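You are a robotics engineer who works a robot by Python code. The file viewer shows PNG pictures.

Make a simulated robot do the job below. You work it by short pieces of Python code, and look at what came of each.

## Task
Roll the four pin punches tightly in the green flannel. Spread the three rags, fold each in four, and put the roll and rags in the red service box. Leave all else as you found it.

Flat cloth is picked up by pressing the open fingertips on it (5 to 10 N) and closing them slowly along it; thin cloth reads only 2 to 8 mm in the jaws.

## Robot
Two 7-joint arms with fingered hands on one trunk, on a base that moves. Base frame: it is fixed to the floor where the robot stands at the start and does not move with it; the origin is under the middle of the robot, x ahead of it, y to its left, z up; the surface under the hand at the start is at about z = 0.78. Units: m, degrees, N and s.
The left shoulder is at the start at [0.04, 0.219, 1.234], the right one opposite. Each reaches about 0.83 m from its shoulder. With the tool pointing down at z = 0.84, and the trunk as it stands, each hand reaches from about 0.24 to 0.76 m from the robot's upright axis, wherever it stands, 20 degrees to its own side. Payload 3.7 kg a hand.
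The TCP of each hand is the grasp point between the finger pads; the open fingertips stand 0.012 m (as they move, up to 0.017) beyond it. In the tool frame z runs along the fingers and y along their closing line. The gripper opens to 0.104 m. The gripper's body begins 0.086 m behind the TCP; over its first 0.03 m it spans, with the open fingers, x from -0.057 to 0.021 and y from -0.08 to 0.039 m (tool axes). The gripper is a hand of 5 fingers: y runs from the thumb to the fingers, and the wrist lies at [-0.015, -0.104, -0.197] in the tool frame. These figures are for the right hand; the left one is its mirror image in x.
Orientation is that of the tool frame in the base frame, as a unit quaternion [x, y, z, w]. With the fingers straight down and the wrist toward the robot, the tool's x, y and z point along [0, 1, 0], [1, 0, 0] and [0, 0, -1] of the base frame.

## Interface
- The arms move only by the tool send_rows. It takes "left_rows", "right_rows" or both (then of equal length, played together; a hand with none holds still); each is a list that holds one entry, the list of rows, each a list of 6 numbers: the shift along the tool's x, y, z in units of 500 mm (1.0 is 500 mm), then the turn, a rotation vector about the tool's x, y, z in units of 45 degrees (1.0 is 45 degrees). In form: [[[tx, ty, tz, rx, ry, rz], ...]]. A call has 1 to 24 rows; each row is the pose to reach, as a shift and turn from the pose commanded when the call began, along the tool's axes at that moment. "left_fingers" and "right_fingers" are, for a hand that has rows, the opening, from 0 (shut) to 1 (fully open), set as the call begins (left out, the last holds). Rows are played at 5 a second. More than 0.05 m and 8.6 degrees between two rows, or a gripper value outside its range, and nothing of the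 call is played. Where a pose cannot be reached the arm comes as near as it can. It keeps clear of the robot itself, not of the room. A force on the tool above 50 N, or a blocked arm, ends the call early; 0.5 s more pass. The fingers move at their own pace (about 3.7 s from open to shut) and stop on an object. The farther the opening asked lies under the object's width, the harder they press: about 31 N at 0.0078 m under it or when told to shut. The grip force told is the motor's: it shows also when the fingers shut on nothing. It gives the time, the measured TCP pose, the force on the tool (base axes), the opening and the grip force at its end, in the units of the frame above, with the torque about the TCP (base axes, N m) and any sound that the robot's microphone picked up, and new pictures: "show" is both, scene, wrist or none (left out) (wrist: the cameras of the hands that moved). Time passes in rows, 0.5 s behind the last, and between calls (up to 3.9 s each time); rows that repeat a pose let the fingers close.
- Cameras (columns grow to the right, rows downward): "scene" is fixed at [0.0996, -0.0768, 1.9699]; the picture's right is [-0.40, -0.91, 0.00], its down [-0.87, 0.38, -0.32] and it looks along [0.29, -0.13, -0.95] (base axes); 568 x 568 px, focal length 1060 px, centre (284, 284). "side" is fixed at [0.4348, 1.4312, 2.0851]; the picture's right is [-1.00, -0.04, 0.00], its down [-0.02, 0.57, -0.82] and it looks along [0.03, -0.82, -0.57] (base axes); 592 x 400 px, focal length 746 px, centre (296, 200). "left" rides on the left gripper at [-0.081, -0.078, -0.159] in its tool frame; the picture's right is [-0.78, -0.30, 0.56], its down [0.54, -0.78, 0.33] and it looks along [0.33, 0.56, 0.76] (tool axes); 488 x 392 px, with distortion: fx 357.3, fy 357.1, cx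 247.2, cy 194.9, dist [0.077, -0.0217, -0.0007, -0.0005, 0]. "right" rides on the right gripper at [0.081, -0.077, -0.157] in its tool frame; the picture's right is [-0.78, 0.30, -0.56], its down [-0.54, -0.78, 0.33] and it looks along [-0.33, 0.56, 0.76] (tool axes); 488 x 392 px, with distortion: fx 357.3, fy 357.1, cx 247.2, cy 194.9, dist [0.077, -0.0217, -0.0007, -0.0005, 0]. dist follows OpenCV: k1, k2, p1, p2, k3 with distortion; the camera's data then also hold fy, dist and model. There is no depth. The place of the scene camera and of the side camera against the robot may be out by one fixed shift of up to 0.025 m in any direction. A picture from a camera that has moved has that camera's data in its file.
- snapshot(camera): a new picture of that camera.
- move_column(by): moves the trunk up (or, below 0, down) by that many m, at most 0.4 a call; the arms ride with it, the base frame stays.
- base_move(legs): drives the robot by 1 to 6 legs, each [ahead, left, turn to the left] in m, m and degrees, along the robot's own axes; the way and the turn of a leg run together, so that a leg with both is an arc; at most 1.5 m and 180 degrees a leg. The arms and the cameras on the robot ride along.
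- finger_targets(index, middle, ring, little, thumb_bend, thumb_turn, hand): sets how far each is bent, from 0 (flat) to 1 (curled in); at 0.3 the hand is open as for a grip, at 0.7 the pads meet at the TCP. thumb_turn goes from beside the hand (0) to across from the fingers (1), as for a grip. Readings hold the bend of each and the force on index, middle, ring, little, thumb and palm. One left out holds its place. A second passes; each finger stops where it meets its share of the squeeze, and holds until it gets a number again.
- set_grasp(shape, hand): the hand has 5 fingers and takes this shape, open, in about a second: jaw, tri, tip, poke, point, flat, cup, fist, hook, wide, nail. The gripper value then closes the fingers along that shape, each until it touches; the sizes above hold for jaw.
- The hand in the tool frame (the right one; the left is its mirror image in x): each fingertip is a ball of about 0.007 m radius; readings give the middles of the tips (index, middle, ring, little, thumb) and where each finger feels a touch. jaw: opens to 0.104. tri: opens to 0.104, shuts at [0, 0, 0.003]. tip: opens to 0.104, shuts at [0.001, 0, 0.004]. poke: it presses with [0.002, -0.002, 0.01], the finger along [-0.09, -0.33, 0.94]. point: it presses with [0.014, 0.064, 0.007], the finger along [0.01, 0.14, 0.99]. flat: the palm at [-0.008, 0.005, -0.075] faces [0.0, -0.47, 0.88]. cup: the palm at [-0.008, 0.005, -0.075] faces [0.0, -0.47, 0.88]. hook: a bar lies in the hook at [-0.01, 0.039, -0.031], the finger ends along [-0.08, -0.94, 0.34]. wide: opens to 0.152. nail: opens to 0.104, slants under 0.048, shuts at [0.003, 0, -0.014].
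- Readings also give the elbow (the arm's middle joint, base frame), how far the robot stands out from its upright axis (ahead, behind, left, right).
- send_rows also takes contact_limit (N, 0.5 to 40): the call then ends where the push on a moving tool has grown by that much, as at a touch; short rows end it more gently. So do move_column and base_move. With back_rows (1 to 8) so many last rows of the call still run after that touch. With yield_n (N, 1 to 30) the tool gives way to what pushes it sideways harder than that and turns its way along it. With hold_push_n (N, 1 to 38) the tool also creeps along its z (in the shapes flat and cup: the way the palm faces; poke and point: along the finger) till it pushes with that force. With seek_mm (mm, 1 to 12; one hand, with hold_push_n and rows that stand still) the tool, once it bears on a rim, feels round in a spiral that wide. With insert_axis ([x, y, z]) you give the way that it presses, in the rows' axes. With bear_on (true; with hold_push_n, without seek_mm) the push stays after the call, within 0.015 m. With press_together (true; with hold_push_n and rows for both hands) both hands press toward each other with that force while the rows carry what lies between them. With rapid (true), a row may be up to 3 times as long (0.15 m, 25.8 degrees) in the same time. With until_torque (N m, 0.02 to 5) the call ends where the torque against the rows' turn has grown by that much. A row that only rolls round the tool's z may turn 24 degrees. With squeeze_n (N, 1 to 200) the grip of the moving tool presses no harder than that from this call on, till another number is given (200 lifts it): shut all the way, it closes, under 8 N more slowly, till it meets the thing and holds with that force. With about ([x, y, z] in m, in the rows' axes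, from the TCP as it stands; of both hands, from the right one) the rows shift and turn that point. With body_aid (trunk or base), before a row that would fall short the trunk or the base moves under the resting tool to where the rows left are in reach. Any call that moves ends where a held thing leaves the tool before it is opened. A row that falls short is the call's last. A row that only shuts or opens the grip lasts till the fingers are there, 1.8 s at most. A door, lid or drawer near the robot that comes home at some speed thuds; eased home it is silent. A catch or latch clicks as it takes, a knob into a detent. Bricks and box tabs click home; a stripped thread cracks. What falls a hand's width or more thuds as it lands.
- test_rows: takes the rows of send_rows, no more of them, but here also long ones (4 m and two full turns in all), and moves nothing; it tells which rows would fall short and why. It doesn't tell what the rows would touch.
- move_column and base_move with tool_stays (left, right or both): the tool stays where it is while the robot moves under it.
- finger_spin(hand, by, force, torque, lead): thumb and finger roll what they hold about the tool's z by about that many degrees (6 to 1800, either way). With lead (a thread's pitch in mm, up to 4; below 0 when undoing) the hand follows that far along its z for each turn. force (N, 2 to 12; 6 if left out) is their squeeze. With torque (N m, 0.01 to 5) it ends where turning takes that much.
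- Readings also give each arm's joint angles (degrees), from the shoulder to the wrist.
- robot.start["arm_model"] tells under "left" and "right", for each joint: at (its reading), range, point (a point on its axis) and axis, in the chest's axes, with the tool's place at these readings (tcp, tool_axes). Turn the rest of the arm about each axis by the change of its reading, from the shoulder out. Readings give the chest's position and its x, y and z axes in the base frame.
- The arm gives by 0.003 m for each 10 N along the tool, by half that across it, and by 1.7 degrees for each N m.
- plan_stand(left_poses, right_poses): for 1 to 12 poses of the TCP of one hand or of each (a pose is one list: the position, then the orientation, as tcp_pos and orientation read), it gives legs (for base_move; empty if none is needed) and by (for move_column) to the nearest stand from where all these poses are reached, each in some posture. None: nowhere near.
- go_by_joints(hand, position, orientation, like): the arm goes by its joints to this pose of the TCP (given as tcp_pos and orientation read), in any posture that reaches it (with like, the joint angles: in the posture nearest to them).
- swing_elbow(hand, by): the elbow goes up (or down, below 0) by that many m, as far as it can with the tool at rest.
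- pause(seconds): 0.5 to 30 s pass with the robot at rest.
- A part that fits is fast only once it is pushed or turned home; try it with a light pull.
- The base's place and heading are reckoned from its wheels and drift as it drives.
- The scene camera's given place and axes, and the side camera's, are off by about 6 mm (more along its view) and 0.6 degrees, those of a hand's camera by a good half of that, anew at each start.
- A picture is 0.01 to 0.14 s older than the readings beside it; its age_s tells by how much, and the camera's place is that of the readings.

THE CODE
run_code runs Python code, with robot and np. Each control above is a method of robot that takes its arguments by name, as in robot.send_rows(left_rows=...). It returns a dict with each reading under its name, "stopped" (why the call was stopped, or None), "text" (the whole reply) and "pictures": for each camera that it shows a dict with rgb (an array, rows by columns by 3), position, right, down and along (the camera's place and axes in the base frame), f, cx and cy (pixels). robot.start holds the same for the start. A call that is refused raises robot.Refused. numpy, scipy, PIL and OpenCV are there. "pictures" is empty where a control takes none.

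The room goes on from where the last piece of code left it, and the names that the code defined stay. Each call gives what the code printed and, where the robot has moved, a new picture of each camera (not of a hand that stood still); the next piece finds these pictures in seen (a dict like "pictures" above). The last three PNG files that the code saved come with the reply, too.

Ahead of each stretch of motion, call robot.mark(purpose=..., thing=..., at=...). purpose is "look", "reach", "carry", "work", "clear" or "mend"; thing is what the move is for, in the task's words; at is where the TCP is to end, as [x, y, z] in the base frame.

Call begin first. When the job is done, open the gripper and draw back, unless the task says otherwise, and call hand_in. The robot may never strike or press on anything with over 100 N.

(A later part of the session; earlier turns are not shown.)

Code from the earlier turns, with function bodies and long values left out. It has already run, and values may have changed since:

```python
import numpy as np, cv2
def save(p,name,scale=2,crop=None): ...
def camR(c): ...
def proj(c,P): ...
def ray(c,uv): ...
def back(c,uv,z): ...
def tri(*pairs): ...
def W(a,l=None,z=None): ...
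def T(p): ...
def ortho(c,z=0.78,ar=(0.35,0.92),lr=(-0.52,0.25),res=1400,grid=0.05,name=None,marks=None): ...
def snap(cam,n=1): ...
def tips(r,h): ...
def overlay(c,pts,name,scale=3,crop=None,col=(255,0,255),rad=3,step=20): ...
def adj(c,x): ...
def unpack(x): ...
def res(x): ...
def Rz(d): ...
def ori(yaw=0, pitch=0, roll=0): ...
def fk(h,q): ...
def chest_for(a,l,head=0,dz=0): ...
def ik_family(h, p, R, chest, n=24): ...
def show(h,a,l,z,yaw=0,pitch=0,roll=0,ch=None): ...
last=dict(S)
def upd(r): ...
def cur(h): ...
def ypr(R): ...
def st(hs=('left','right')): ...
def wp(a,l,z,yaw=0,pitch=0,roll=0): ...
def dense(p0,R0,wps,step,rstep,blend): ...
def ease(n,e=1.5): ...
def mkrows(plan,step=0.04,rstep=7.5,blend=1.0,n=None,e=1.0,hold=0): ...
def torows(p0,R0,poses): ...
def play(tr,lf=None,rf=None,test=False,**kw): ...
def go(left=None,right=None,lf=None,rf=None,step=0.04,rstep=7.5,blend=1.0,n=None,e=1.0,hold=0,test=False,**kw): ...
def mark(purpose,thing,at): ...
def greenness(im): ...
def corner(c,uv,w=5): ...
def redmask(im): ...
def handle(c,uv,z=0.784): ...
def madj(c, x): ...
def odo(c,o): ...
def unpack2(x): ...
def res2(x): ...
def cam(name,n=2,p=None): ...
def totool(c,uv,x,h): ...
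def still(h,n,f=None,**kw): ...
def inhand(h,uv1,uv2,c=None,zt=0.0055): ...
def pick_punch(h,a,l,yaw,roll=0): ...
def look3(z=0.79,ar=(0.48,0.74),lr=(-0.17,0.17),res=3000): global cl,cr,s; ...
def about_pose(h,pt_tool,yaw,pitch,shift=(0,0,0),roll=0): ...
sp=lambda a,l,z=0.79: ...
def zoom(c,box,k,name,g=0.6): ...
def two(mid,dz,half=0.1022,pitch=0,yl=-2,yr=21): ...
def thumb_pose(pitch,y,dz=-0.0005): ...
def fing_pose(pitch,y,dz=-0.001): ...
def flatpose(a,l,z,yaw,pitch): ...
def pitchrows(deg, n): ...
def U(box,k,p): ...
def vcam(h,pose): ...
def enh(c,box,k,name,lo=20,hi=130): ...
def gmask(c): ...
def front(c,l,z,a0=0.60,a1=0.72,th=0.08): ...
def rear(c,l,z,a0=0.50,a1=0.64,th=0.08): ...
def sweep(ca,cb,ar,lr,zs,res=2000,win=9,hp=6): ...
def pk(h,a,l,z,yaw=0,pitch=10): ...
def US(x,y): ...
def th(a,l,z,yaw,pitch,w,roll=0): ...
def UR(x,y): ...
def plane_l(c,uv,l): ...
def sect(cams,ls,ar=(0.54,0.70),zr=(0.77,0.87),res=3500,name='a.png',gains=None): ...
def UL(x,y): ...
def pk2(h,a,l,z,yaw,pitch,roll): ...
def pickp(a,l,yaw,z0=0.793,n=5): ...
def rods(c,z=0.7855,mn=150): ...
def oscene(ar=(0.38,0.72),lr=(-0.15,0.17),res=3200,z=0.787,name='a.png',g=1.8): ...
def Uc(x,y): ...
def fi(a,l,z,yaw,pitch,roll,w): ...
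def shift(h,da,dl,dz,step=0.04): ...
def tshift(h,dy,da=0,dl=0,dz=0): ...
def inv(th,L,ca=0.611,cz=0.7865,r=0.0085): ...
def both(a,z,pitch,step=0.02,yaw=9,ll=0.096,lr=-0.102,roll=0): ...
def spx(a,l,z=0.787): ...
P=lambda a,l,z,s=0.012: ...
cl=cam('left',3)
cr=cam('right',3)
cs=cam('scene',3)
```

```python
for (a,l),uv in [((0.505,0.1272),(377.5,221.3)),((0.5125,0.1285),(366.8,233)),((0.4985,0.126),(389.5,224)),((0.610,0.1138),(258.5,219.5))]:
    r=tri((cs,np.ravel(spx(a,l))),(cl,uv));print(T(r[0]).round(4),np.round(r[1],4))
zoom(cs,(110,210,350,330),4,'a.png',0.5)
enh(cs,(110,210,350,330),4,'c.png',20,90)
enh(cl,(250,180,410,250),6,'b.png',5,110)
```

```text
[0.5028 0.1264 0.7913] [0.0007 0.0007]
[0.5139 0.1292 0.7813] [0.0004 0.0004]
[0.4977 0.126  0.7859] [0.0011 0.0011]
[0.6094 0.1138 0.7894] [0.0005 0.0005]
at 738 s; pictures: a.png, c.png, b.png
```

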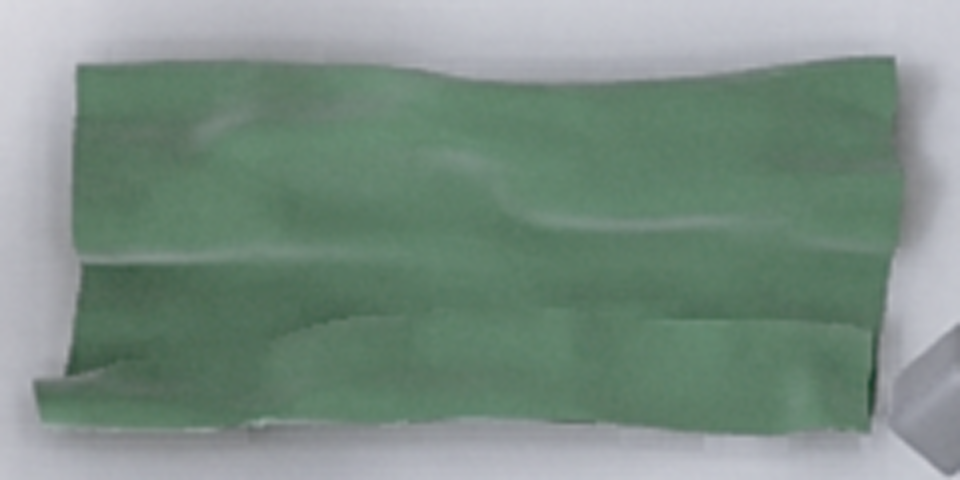

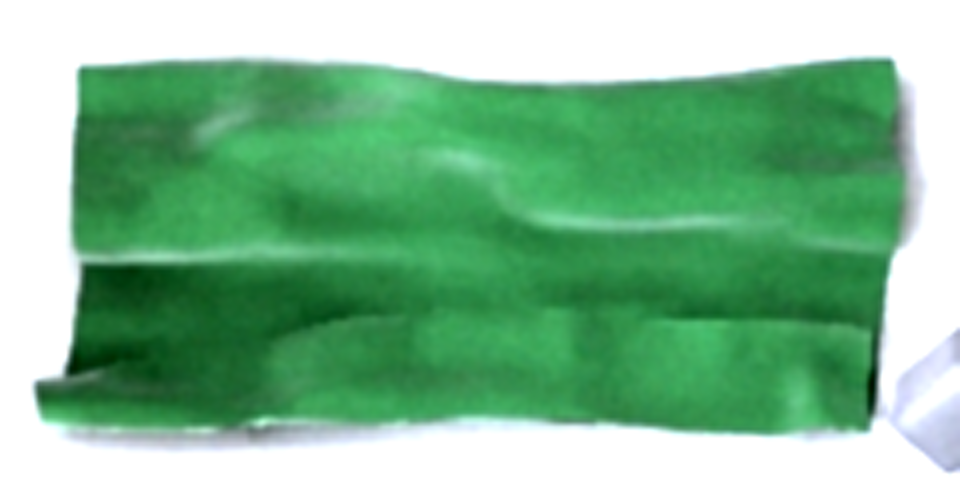

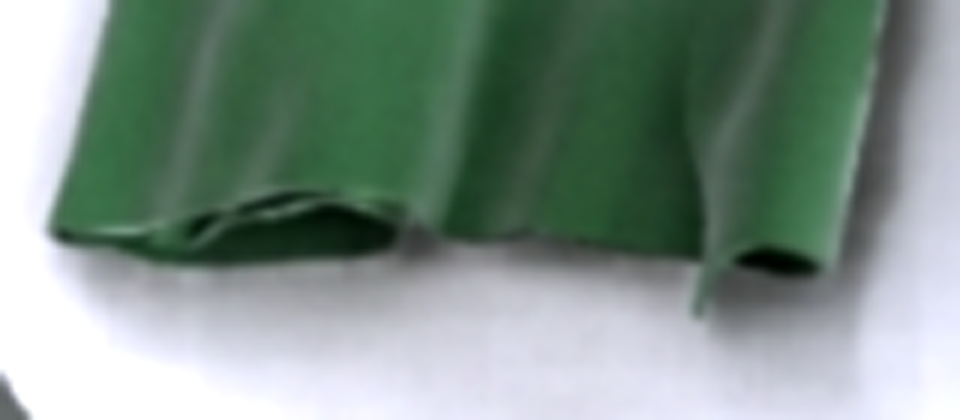

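```python
mark('reach','ends of the flannel roll',[0.581,0.097,0.797])
upd(robot.set_grasp(shape='jaw',hand='left'))
go(left=[wp(0.572,0.12,0.86,-20,6,0),wp(0.581,0.097,0.825,-8,0,0),wp(0.581,0.097,0.806,-8,0,0)+(0.012,)],
   right=[wp(0.563,-0.125,0.855,10,4,0),wp(0.567,-0.105,0.82,8,0,0),wp(0.567,-0.105,0.80,8,0,0)+(0.012,)],lf=0.63,rf=0.64,step=0.03,hold=1)
st()
for h in ('left','right'): print(T(tips(last,h).T).T.round(4)[[0,1,2,4]])
cl=cam('left',2);cr=cam('right',2);cs=cam('scene',2)
enh(cl,(120,100,420,392),3,'b.png',5,130)
enh(cr,(70,100,370,392),3,'c.png',10,170)
```

```text
left tcp [0.5806 0.0979 0.8061] ypr [-8.1  0.1  0.1] F [-0.  -0.2  0.3] w 0.0653 gf 0.0 ff [0.0, 0.1, 0.0, 0.0, 0.1, 0.0] elbow [0.429 0.364 1.173] q [89.7, 16.2, -125.0, 98.0, 38.3, -54.6, 102.4]
right tcp [ 0.5665 -0.1057  0.8001] ypr [8.  0.1 0.1] F [0.  0.2 0.4] w 0.0647 gf 0.1 ff [0.0, 0.1, 0.0, 0.1, 0.1, 0.0] elbow [ 0.231 -0.298  0.926] q [18.6, 29.9, -30.4, 109.0, 18.6, -74.8, 29.3]
   t 742.3 stopped None
[[0.6192 0.0865 0.8021]
 [0.6216 0.1025 0.802 ]
 [0.6252 0.1182 0.806 ]
 [0.54   0.1033 0.8034]]
[[ 0.6048 -0.0936  0.7962]
 [ 0.6068 -0.1108  0.7966]
 [ 0.6104 -0.1266  0.8002]
 [ 0.5249 -0.1111  0.7969]]
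at 742 s; pictures: scene, right, left, side, b.png, c.png
```

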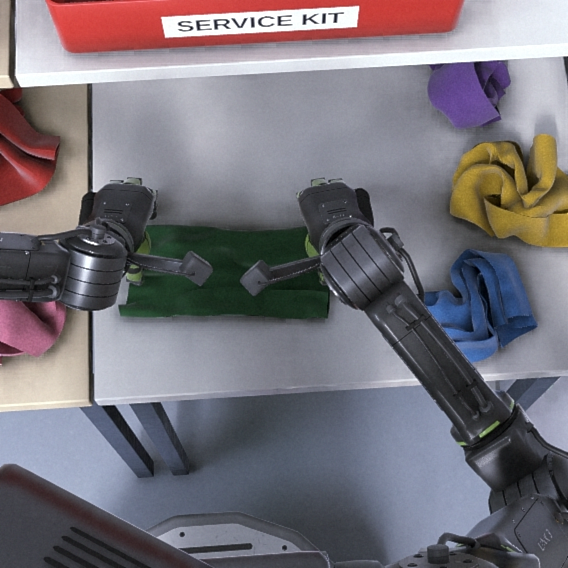

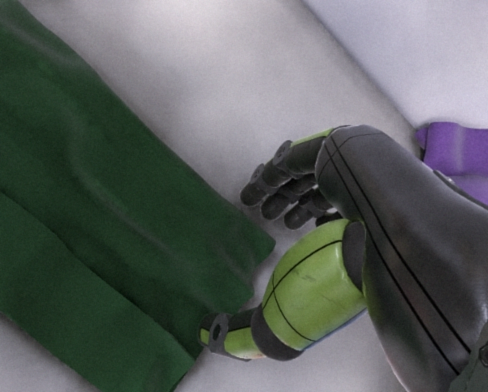

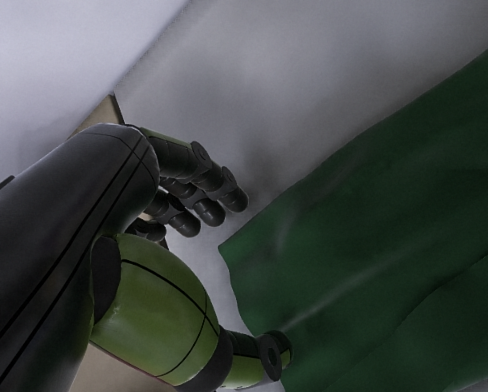

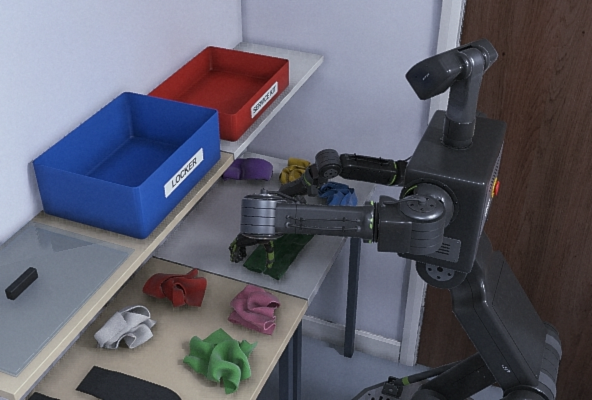

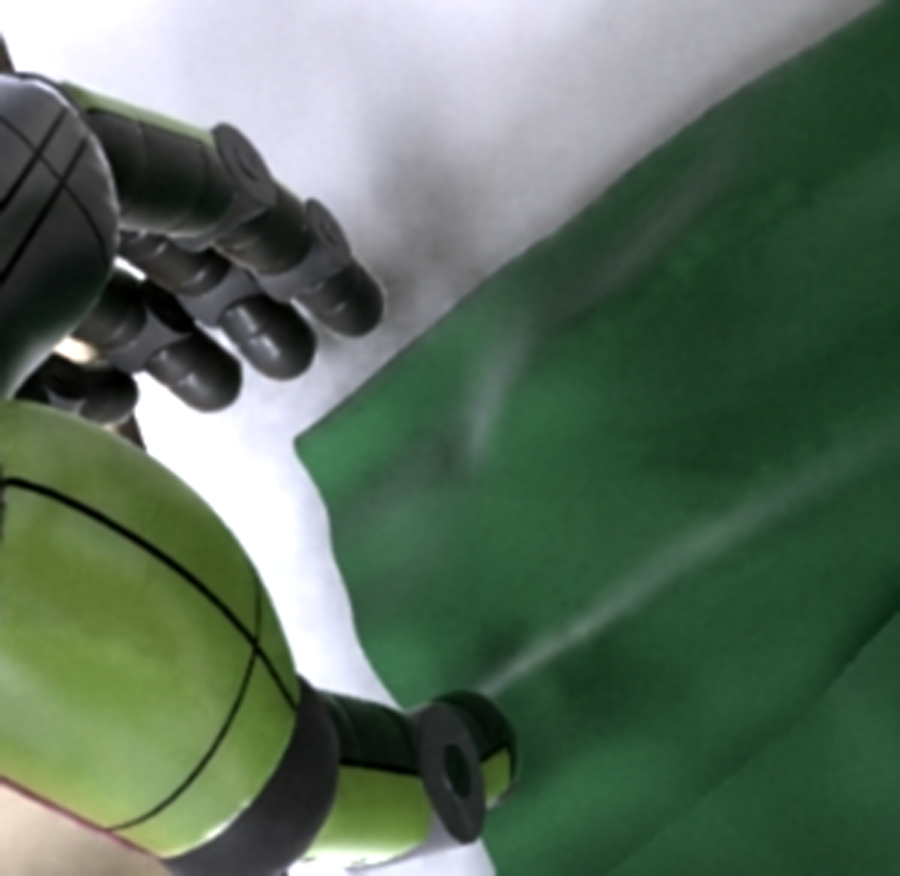

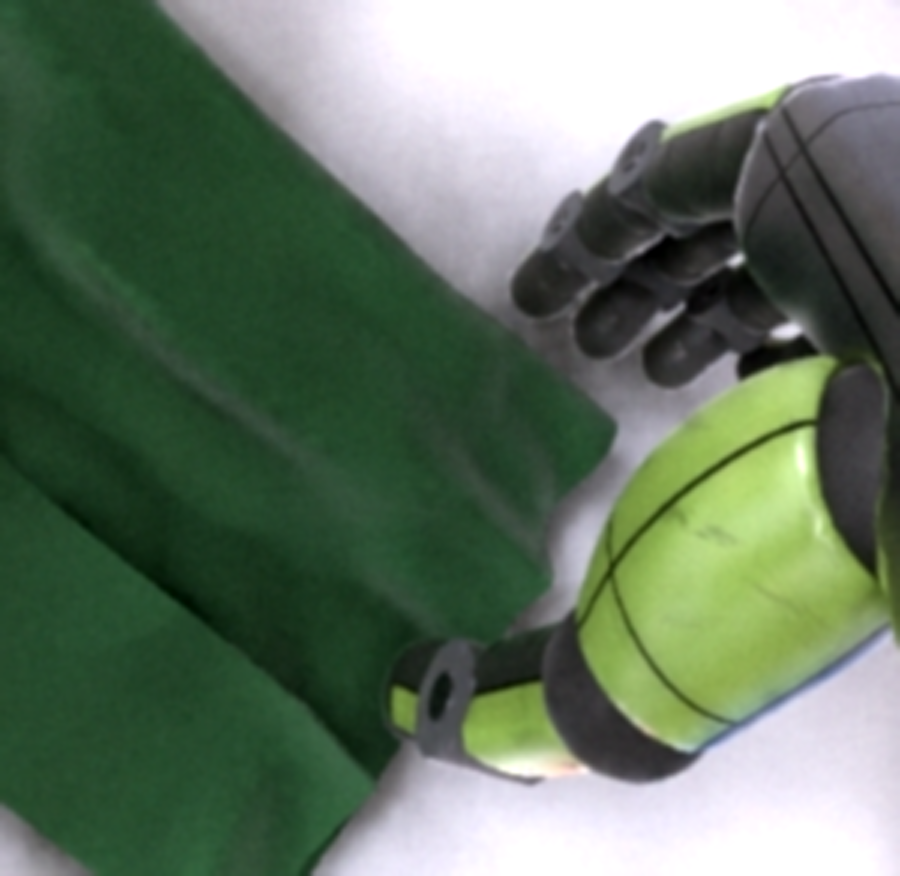

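```python
mark('work','ends of the flannel roll',[0.581,0.096,0.82])
B=('left','right')
go(left=[wp(0.582,0.096,0.798,-8,0,0)],right=[wp(0.567,-0.103,0.791,8,0,0)],step=0.006)
still(B,3,None,hold_push_n=5)
st()
still(B,14,0.0,hold_push_n=5,squeeze_n=26)
st()
for h in B: print(T(tips(last,h).T).T.round(4)[[0,1,2,4]])
go(left=[shift('left',0,0,0.015,0.005)],right=[shift('right',0,0,0.015,0.005)],hold=3)
st()
for h in B: print(T(tips(last,h).T).T.round(4)[[0,1,2,4]])
cl=cam('left',2);cr=cam('right',2);cs=cam('scene',2)
enh(cl,(120,60,488,392),2.5,'b.png',5,130)
enh(cr,(0,60,370,392),2.5,'c.png',10,170)
```

```text
left tcp [0.5823 0.0964 0.7928] ypr [-8.1  0.1  0.1] F [-0.  -0.2  0.5] w 0.0653 gf 0.1 ff [0.0, 0.1, 0.1, 0.1, 0.0, 0.0] elbow [0.429 0.359 1.162] q [87.7, 15.5, -125.1, 95.8, 37.0, -53.9, 102.5]
right tcp [ 0.5679 -0.1023  0.7883] ypr [ 8.  -0.   0.2] F [-0.1  0.3  6. ] w 0.065 gf 0.1 ff [0.0, 1.1, 0.0, 0.1, 0.0, 0.1] elbow [ 0.229 -0.294  0.923] q [18.2, 29.1, -31.1, 107.0, 17.6, -73.0, 29.3]
   t 744.4 stopped None
left tcp [0.5824 0.0956 0.7919] ypr [-8.2  0.1 -0.1] F [-0.7 -0.6  4.6] w 0.0 gf 26.0 ff [0.1, 0.0, 0.0, 0.2, 0.0, 0.0] elbow [0.429 0.359 1.16 ] q [87.3, 15.5, -124.8, 95.5, 36.8, -53.8, 102.2]
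right tcp [ 0.5673 -0.1029  0.7878] ypr [ 8.  -0.3 -0. ] F [-1.   0.3  5.4] w 0.0 gf 26.2 ff [0.7, 0.0, 0.0, 0.0, 0.0, 0.0] elbow [ 0.231 -0.294  0.923] q [18.3, 29.0, -31.2, 106.9, 17.5, -73.3, 29.2]
   t 750.4 stopped None
[[0.5821 0.0898 0.7886]
 [0.5821 0.1078 0.789 ]
 [0.5863 0.1231 0.791 ]
 [0.5669 0.0974 0.7891]]
[[ 0.5667 -0.0968  0.784 ]
 [ 0.5675 -0.1154  0.785 ]
 [ 0.5702 -0.129   0.7878]
 [ 0.5536 -0.1038  0.7866]]
left tcp [0.5822 0.0958 0.8043] ypr [-8.1  0.1  0.2] F [-0.2 -2.1 -0.8] w 0.0 gf 26.0 ff [0.0, 0.0, 0.0, 0.0, 0.0, 0.0] elbow [0.429 0.363 1.168] q [88.7, 16.2, -124.0, 97.4, 38.0, -55.1, 101.5]
right tcp [ 0.5676 -0.103   0.7991] ypr [ 8.  -0.3 -0.2] F [ 0.1  1.7 -1.6] w 0.0 gf 26.6 ff [0.0, 0.1, 0.0, 0.0, 0.0, 0.1] elbow [ 0.233 -0.295  0.925] q [19.0, 29.3, -30.8, 108.6, 18.1, -75.5, 29.3]
   t 752.1 stopped None
[[0.5819 0.09   0.801 ]
 [0.5819 0.108  0.8014]
 [0.586  0.1234 0.8035]
 [0.5669 0.0973 0.8025]]
[[ 0.5691 -0.096   0.7949]
 [ 0.566  -0.1149  0.7962]
 [ 0.5704 -0.1291  0.7992]
 [ 0.5546 -0.1042  0.7975]]
at 752 s; pictures: scene, right, left, side, b.png, c.png
```

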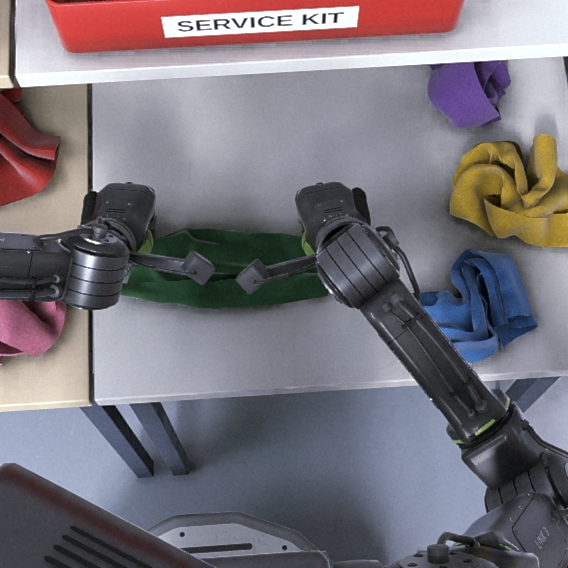

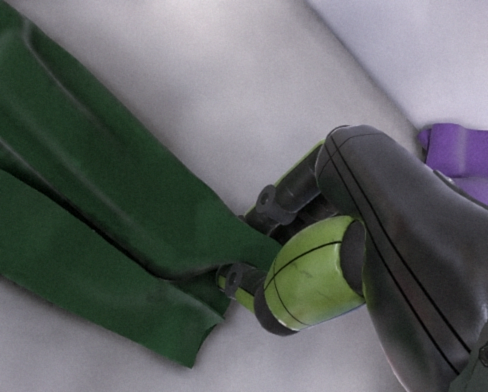

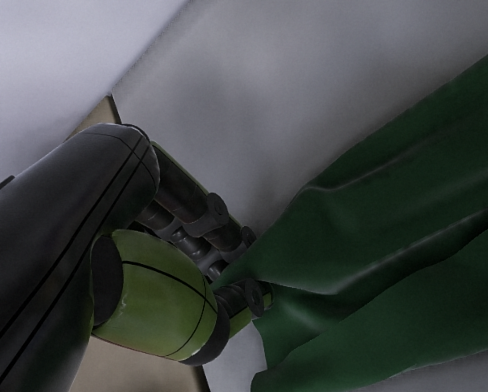

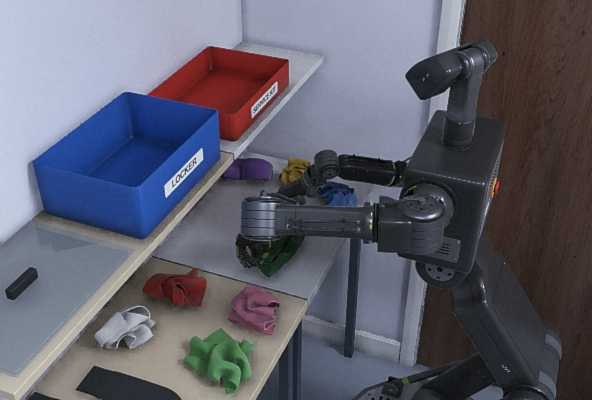

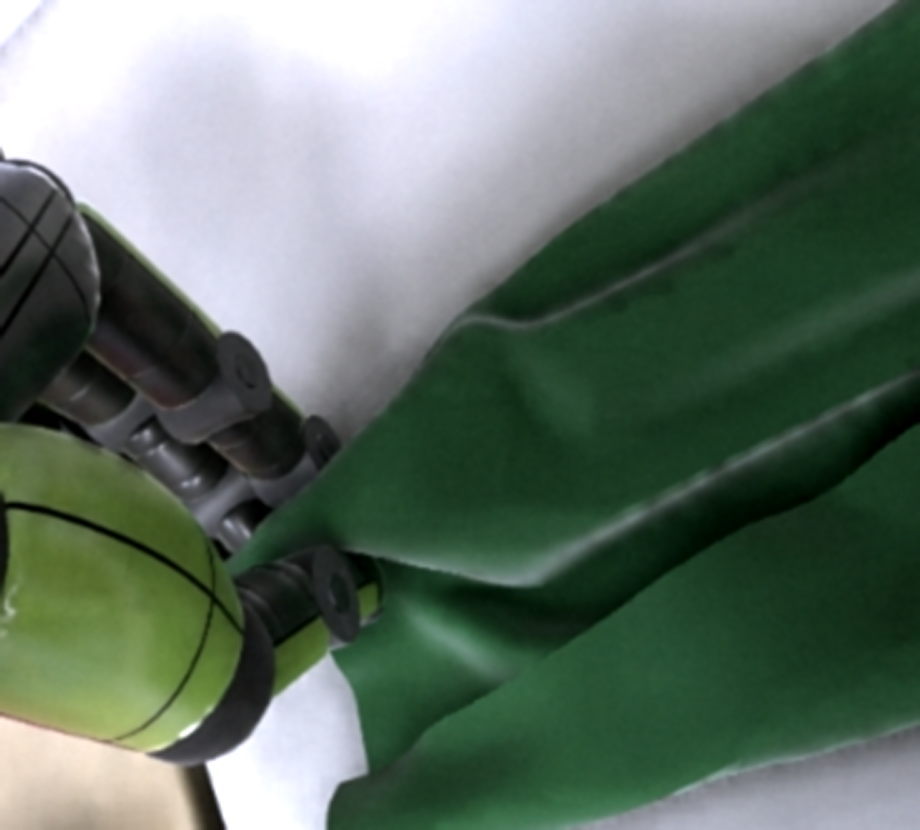

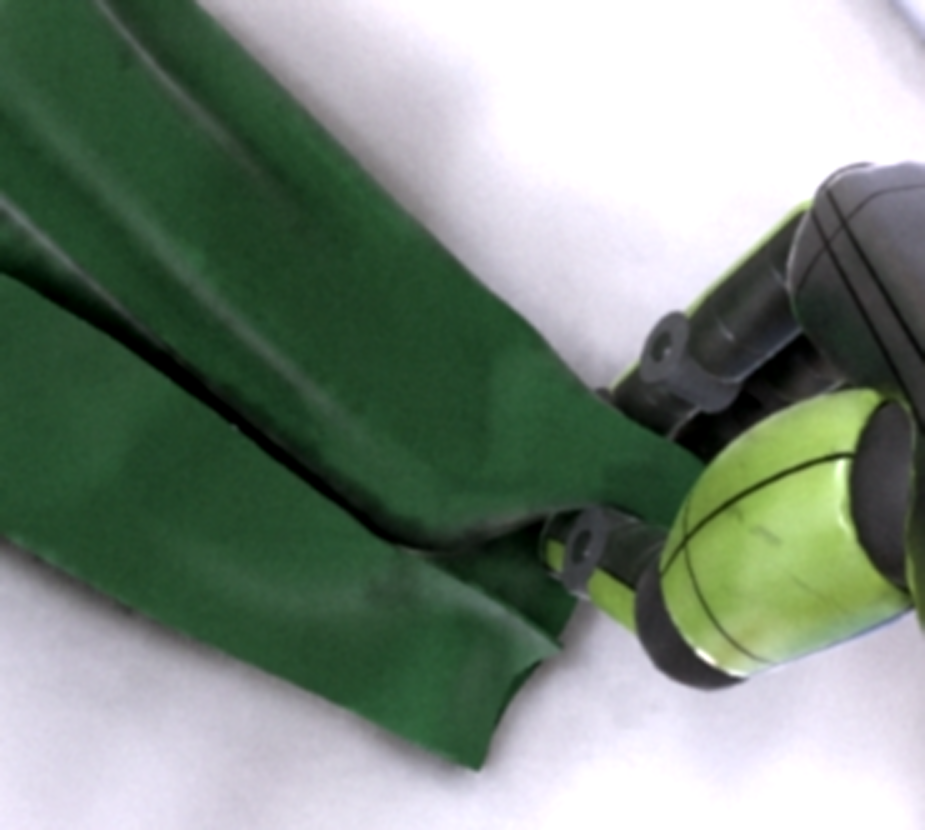

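```python
for dz in (0.012,0.012):
    go(left=[shift('left',0,0,dz,0.004)],right=[shift('right',0,0,dz,0.004)],hold=3)
    st()
for h in B: print(T(tips(last,h).T).T.round(4)[[0,1,2,4]])
cl=cam('left',2);cr=cam('right',2);cs=cam('scene',2)
enh(cl,(120,30,488,392),2.5,'b.png',5,130)
enh(cr,(0,30,370,392),2.5,'c.png',10,170)
zoom(cs,(90,190,370,340),3.5,'a.png',0.5)
```

```text
left tcp [0.5823 0.0958 0.8152] ypr [-8.1  0.1  0.2] F [-0.1 -2.5 -2.3] w 0.0 gf 25.9 ff [0.0, 0.0, 0.0, 0.0, 0.0, 0.0] elbow [0.429 0.366 1.175] q [90.0, 16.7, -123.4, 98.6, 39.3, -55.7, 100.8]
right tcp [ 0.5672 -0.1029  0.8118] ypr [ 8.  -0.3 -0.2] F [-0.   2.4 -1.6] w 0.0 gf 25.9 ff [0.0, 0.0, 0.1, 0.0, 0.0, 0.1] elbow [ 0.236 -0.296  0.928] q [19.9, 29.5, -30.3, 110.1, 18.9, -77.6, 29.4]
   t 753.8 stopped None
left tcp [0.5829 0.0955 0.827 ] ypr [-8.1  0.1  0.2] F [-0.  -2.5 -2.5] w 0.0 gf 26.2 ff [0.0, 0.1, 0.0, 0.1, 0.0, 0.0] elbow [0.428 0.368 1.182] q [91.3, 17.2, -122.7, 99.7, 40.8, -56.3, 99.9]
right tcp [ 0.5673 -0.1026  0.8232] ypr [ 8.  -0.3 -0.2] F [ 0.1  2.6 -2. ] w 0.0 gf 25.9 ff [0.0, 0.0, 0.0, 0.1, 0.0, 0.1] elbow [ 0.241 -0.297  0.93 ] q [20.8, 29.6, -30.0, 111.3, 19.6, -79.6, 29.5]
   t 755.5 stopped None
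[[0.5831 0.09   0.8243]
 [0.5826 0.1077 0.8241]
 [0.5867 0.1231 0.8262]
 [0.5675 0.097  0.8252]]
[[ 0.5689 -0.0957  0.819 ]
 [ 0.5658 -0.1146  0.8203]
 [ 0.5702 -0.1288  0.8233]
 [ 0.5544 -0.1039  0.8216]]
at 756 s; pictures: scene, right, left, side, b.png, c.png, a.png
```

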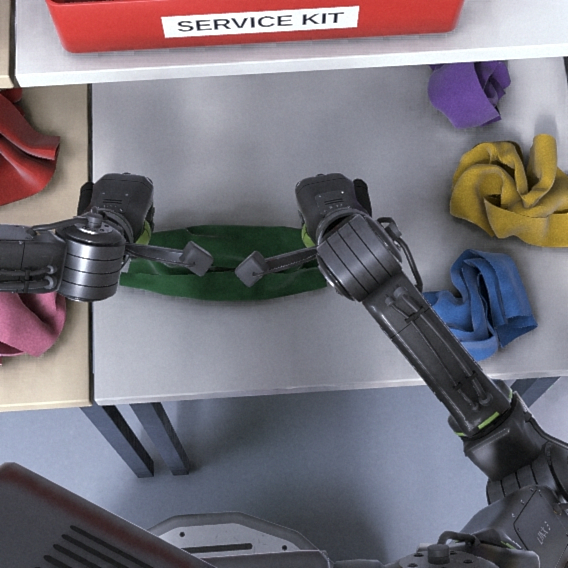

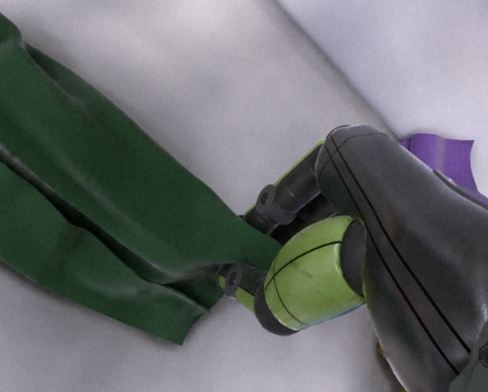

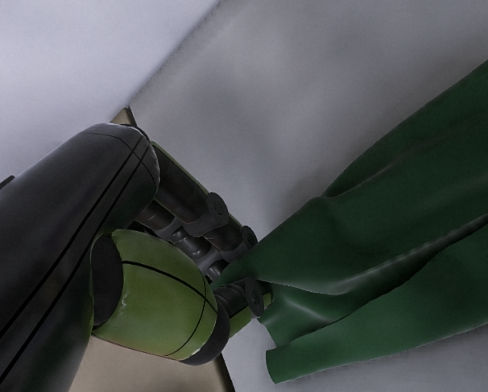

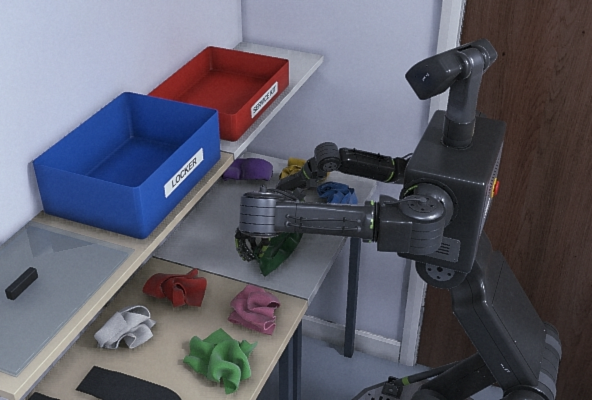

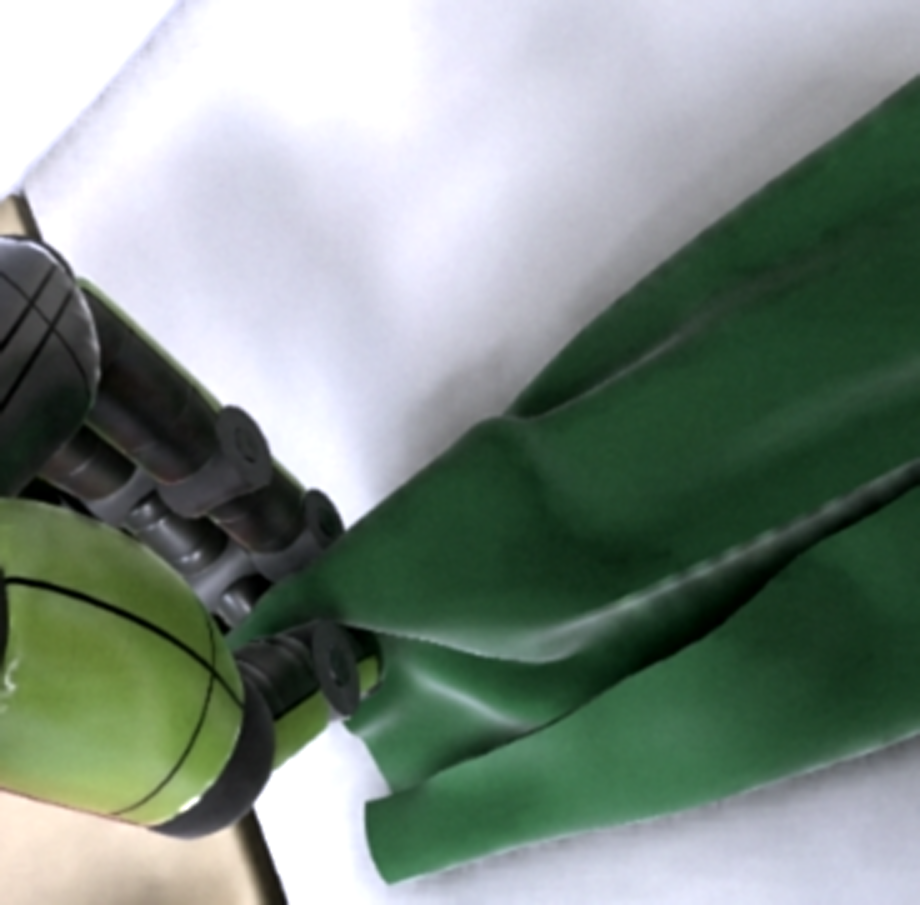

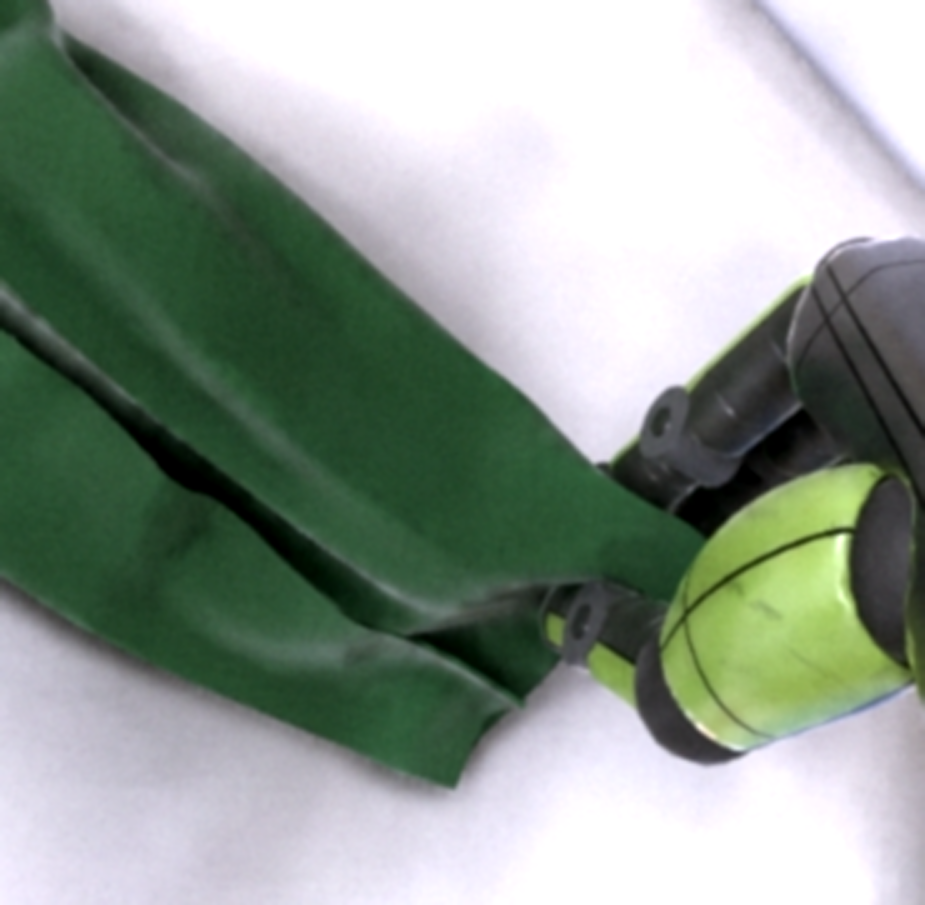

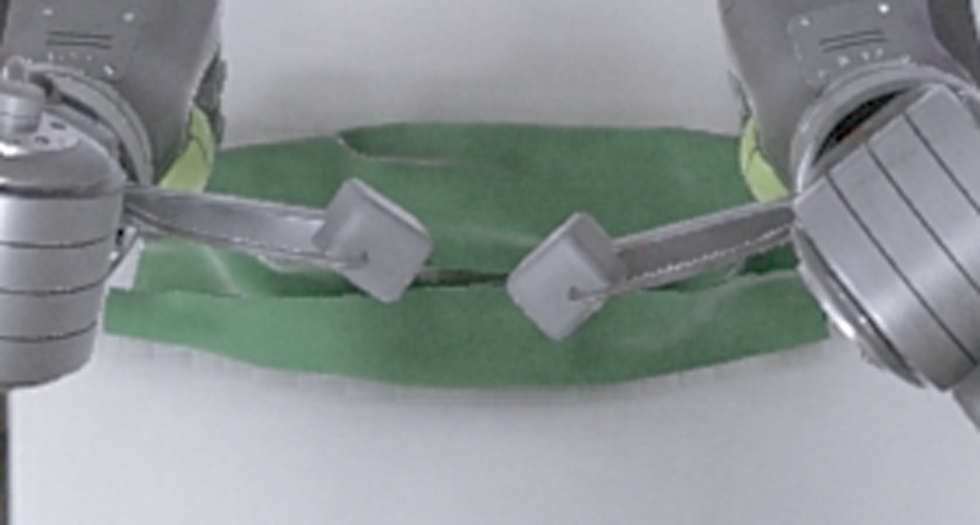

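```python
go(left=[shift('left',0,0,0.045,0.006)],right=[shift('right',0,0,0.045,0.006)],hold=3)
st()
cl=cam('left',2);cr=cam('right',2);cs=cam('scene',2);cd=cam('side',2)
enh(cl,(120,30,488,392),2.5,'b.png',5,130)
enh(cr,(0,30,370,392),2.5,'c.png',10,170)
zoom(cs,(90,170,370,320),3.5,'a.png',0.5)
```

```text
left tcp [0.583  0.0955 0.8723] ypr [-8.1  0.1  0.2] F [-0.3 -2.4 -2.2] w 0.0 gf 26.4 ff [0.0, 0.0, 0.1, 0.0, 0.0, 0.0] elbow [0.425 0.376 1.214] q [97.7, 18.7, -121.0, 103.7, 47.2, -58.0, 97.3]
right tcp [ 0.5674 -0.1027  0.8687] ypr [ 8.  -0.3 -0.2] F [ 0.1  2.3 -1.8] w 0.0 gf 25.8 ff [0.0, 0.0, 0.1, 0.0, 0.1, 0.0] elbow [ 0.261 -0.298  0.938] q [25.4, 29.7, -28.3, 115.6, 23.0, -87.8, 29.7]
   t 758.0 stopped None
at 758 s; pictures: scene, right, left, side, b.png, c.png, a.png
```

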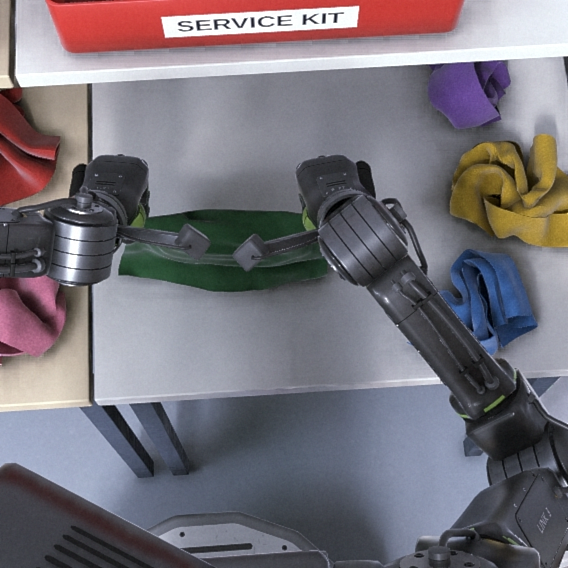

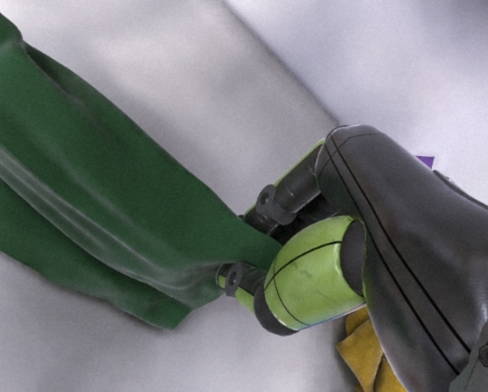

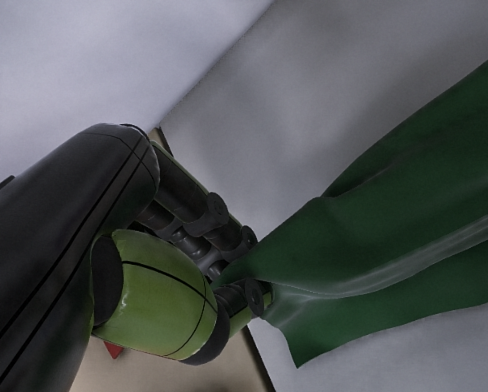

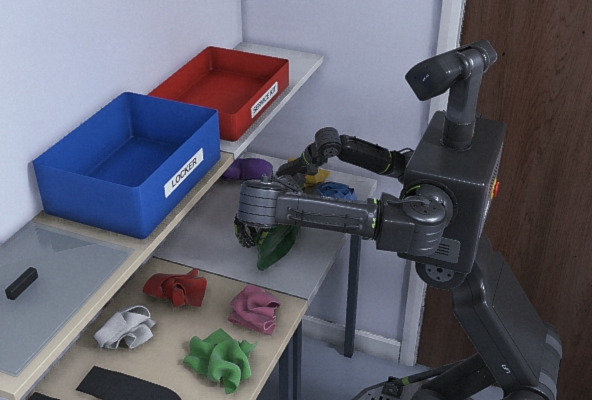

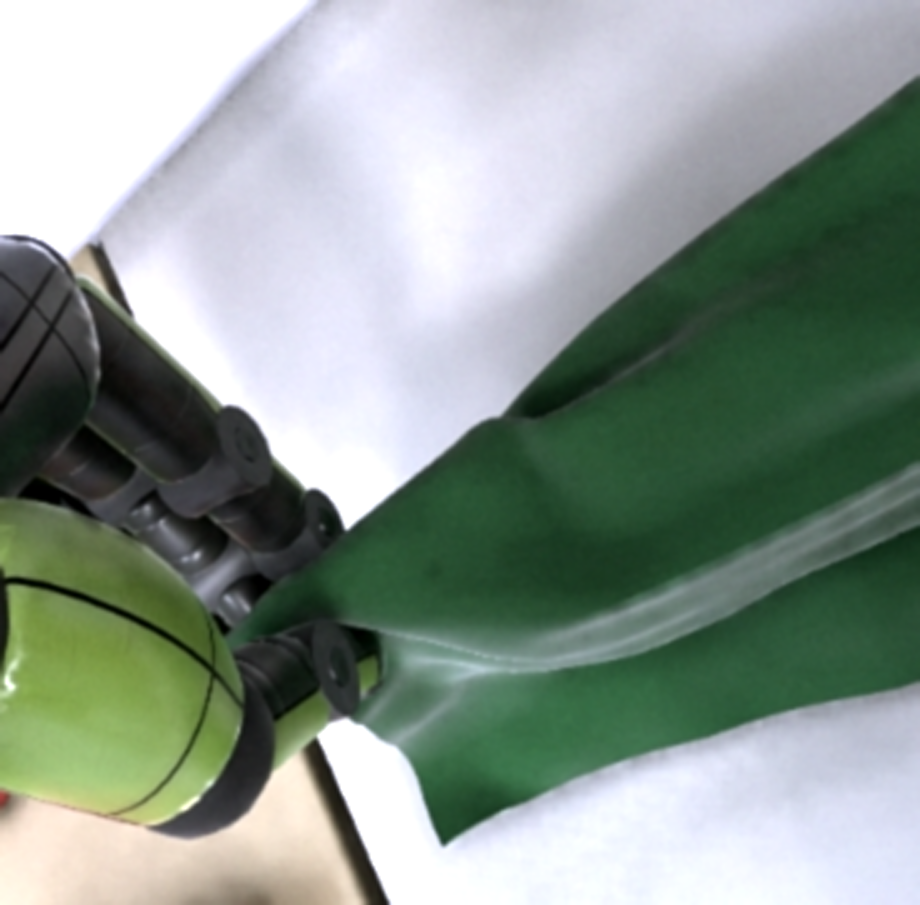

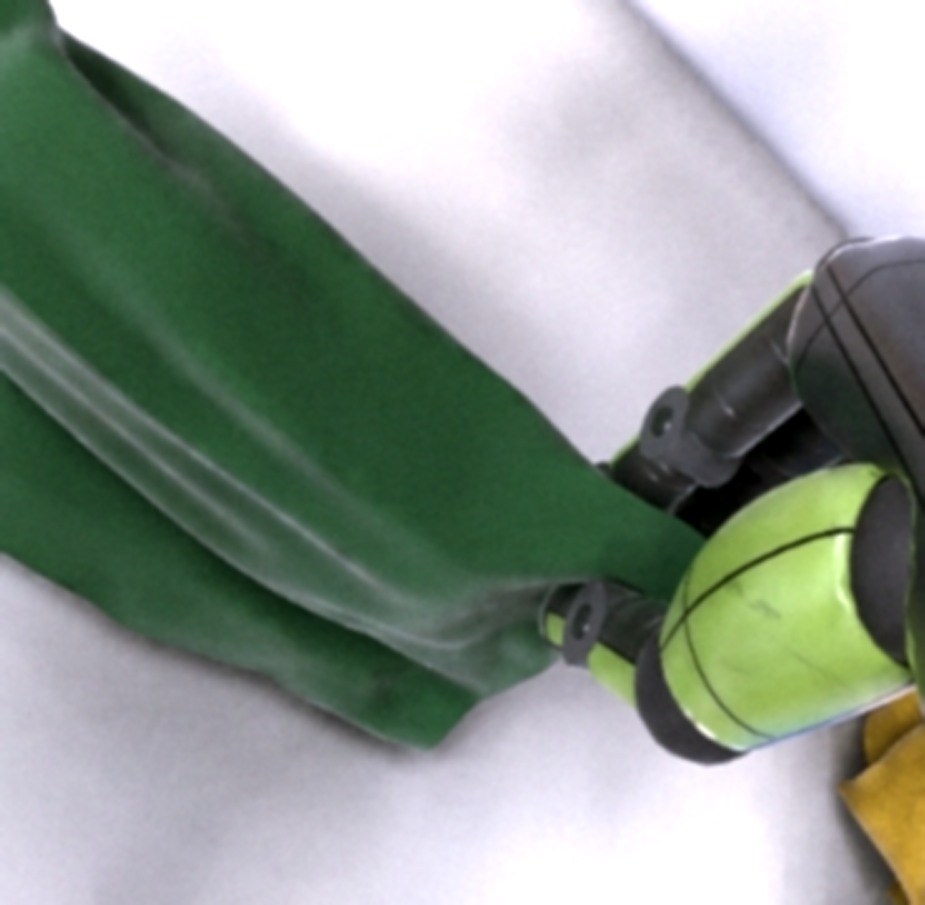

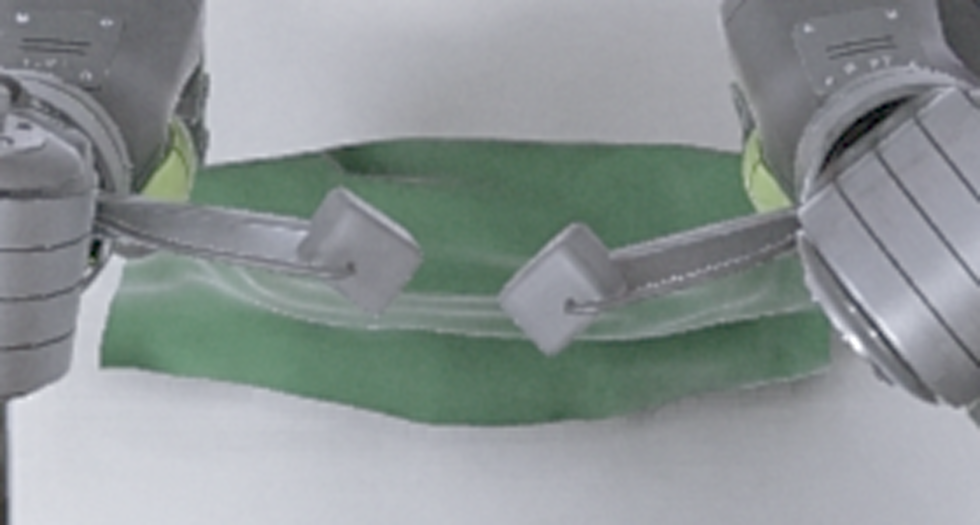

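```python
r=tri((cs,(118.9,274.6)),(cl,(298,368)));print(T(r[0]).round(4),np.round(r[1],4))
r=tri((cs,(327,275)),(cr,(174,329.2)));print(T(r[0]).round(4),np.round(r[1],4))
# middle of the tail edge: scene ray against the left/right camera silhouettes
for uv in [(170,281.5),(215,291),(250,291),(290,283)]:
    for z in (0.78,0.79,0.80,0.81,0.82):
        p=back(cs,uv,z);print(uv,z,T(p).round(3),np.round(proj(cl,p)).ravel(),np.round(proj(cr,p)).ravel())
zoom(cd,(230,200,320,290),10,'a.png',0.5)
im=cl['rgb'].copy();zoom(cl,(0,0,488,392),2,'b.png');zoom(cr,(0,0,488,392),2,'c.png')
```

```text
[0.5417 0.1239 0.8084] [0.0001 0.0001]
[ 0.5325 -0.1163  0.795 ] [0.002 0.002]
(170, 281.5) 0.78 [0.54  0.068 0.78 ] [390. 323.] [-106.  143.]
(170, 281.5) 0.79 [0.536 0.067 0.79 ] [391. 327.] [-114.  140.]
(170, 281.5) 0.8 [0.533 0.066 0.8  ] [391. 331.] [-123.  137.]
(170, 281.5) 0.81 [0.529 0.065 0.81 ] [392. 335.] [-133.  133.]
(170, 281.5) 0.82 [0.526 0.064 0.82 ] [393. 340.] [-144.  129.]
(215, 291) 0.78 [0.524 0.016 0.78 ] [489. 298.] [-35. 224.]
(215, 291) 0.79 [0.521 0.015 0.79 ] [494. 301.] [-40. 224.]
(215, 291) 0.8 [0.518 0.015 0.8  ] [500. 304.] [-46. 224.]
(215, 291) 0.81 [0.514 0.014 0.81 ] [506. 307.] [-52. 224.]
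(215, 291) 0.82 [0.511 0.014 0.82 ] [513. 312.] [-59. 225.]
(250, 291) 0.78 [ 0.522 -0.025  0.78 ] [569. 257.] [ 29. 269.]
(250, 291) 0.79 [ 0.518 -0.025  0.79 ] [578. 259.] [ 26. 271.]
(250, 291) 0.8 [ 0.515 -0.025  0.8  ] [588. 260.] [ 24. 273.]
(250, 291) 0.81 [ 0.512 -0.025  0.81 ] [600. 262.] [ 21. 276.]
(250, 291) 0.82 [ 0.508 -0.026  0.82 ] [613. 263.] [ 18. 278.]
(290, 283) 0.78 [ 0.529 -0.073  0.78 ] [655. 187.] [105. 302.]
(290, 283) 0.79 [ 0.525 -0.072  0.79 ] [668. 185.] [105. 305.]
(290, 283) 0.8 [ 0.522 -0.072  0.8  ] [684. 183.] [106. 309.]
(290, 283) 0.81 [ 0.518 -0.072  0.81 ] [701. 180.] [106. 312.]
(290, 283) 0.82 [ 0.515 -0.071  0.82 ] [720. 177.] [107. 316.]
at 758 s; pictures: a.png, b.png, c.png
```

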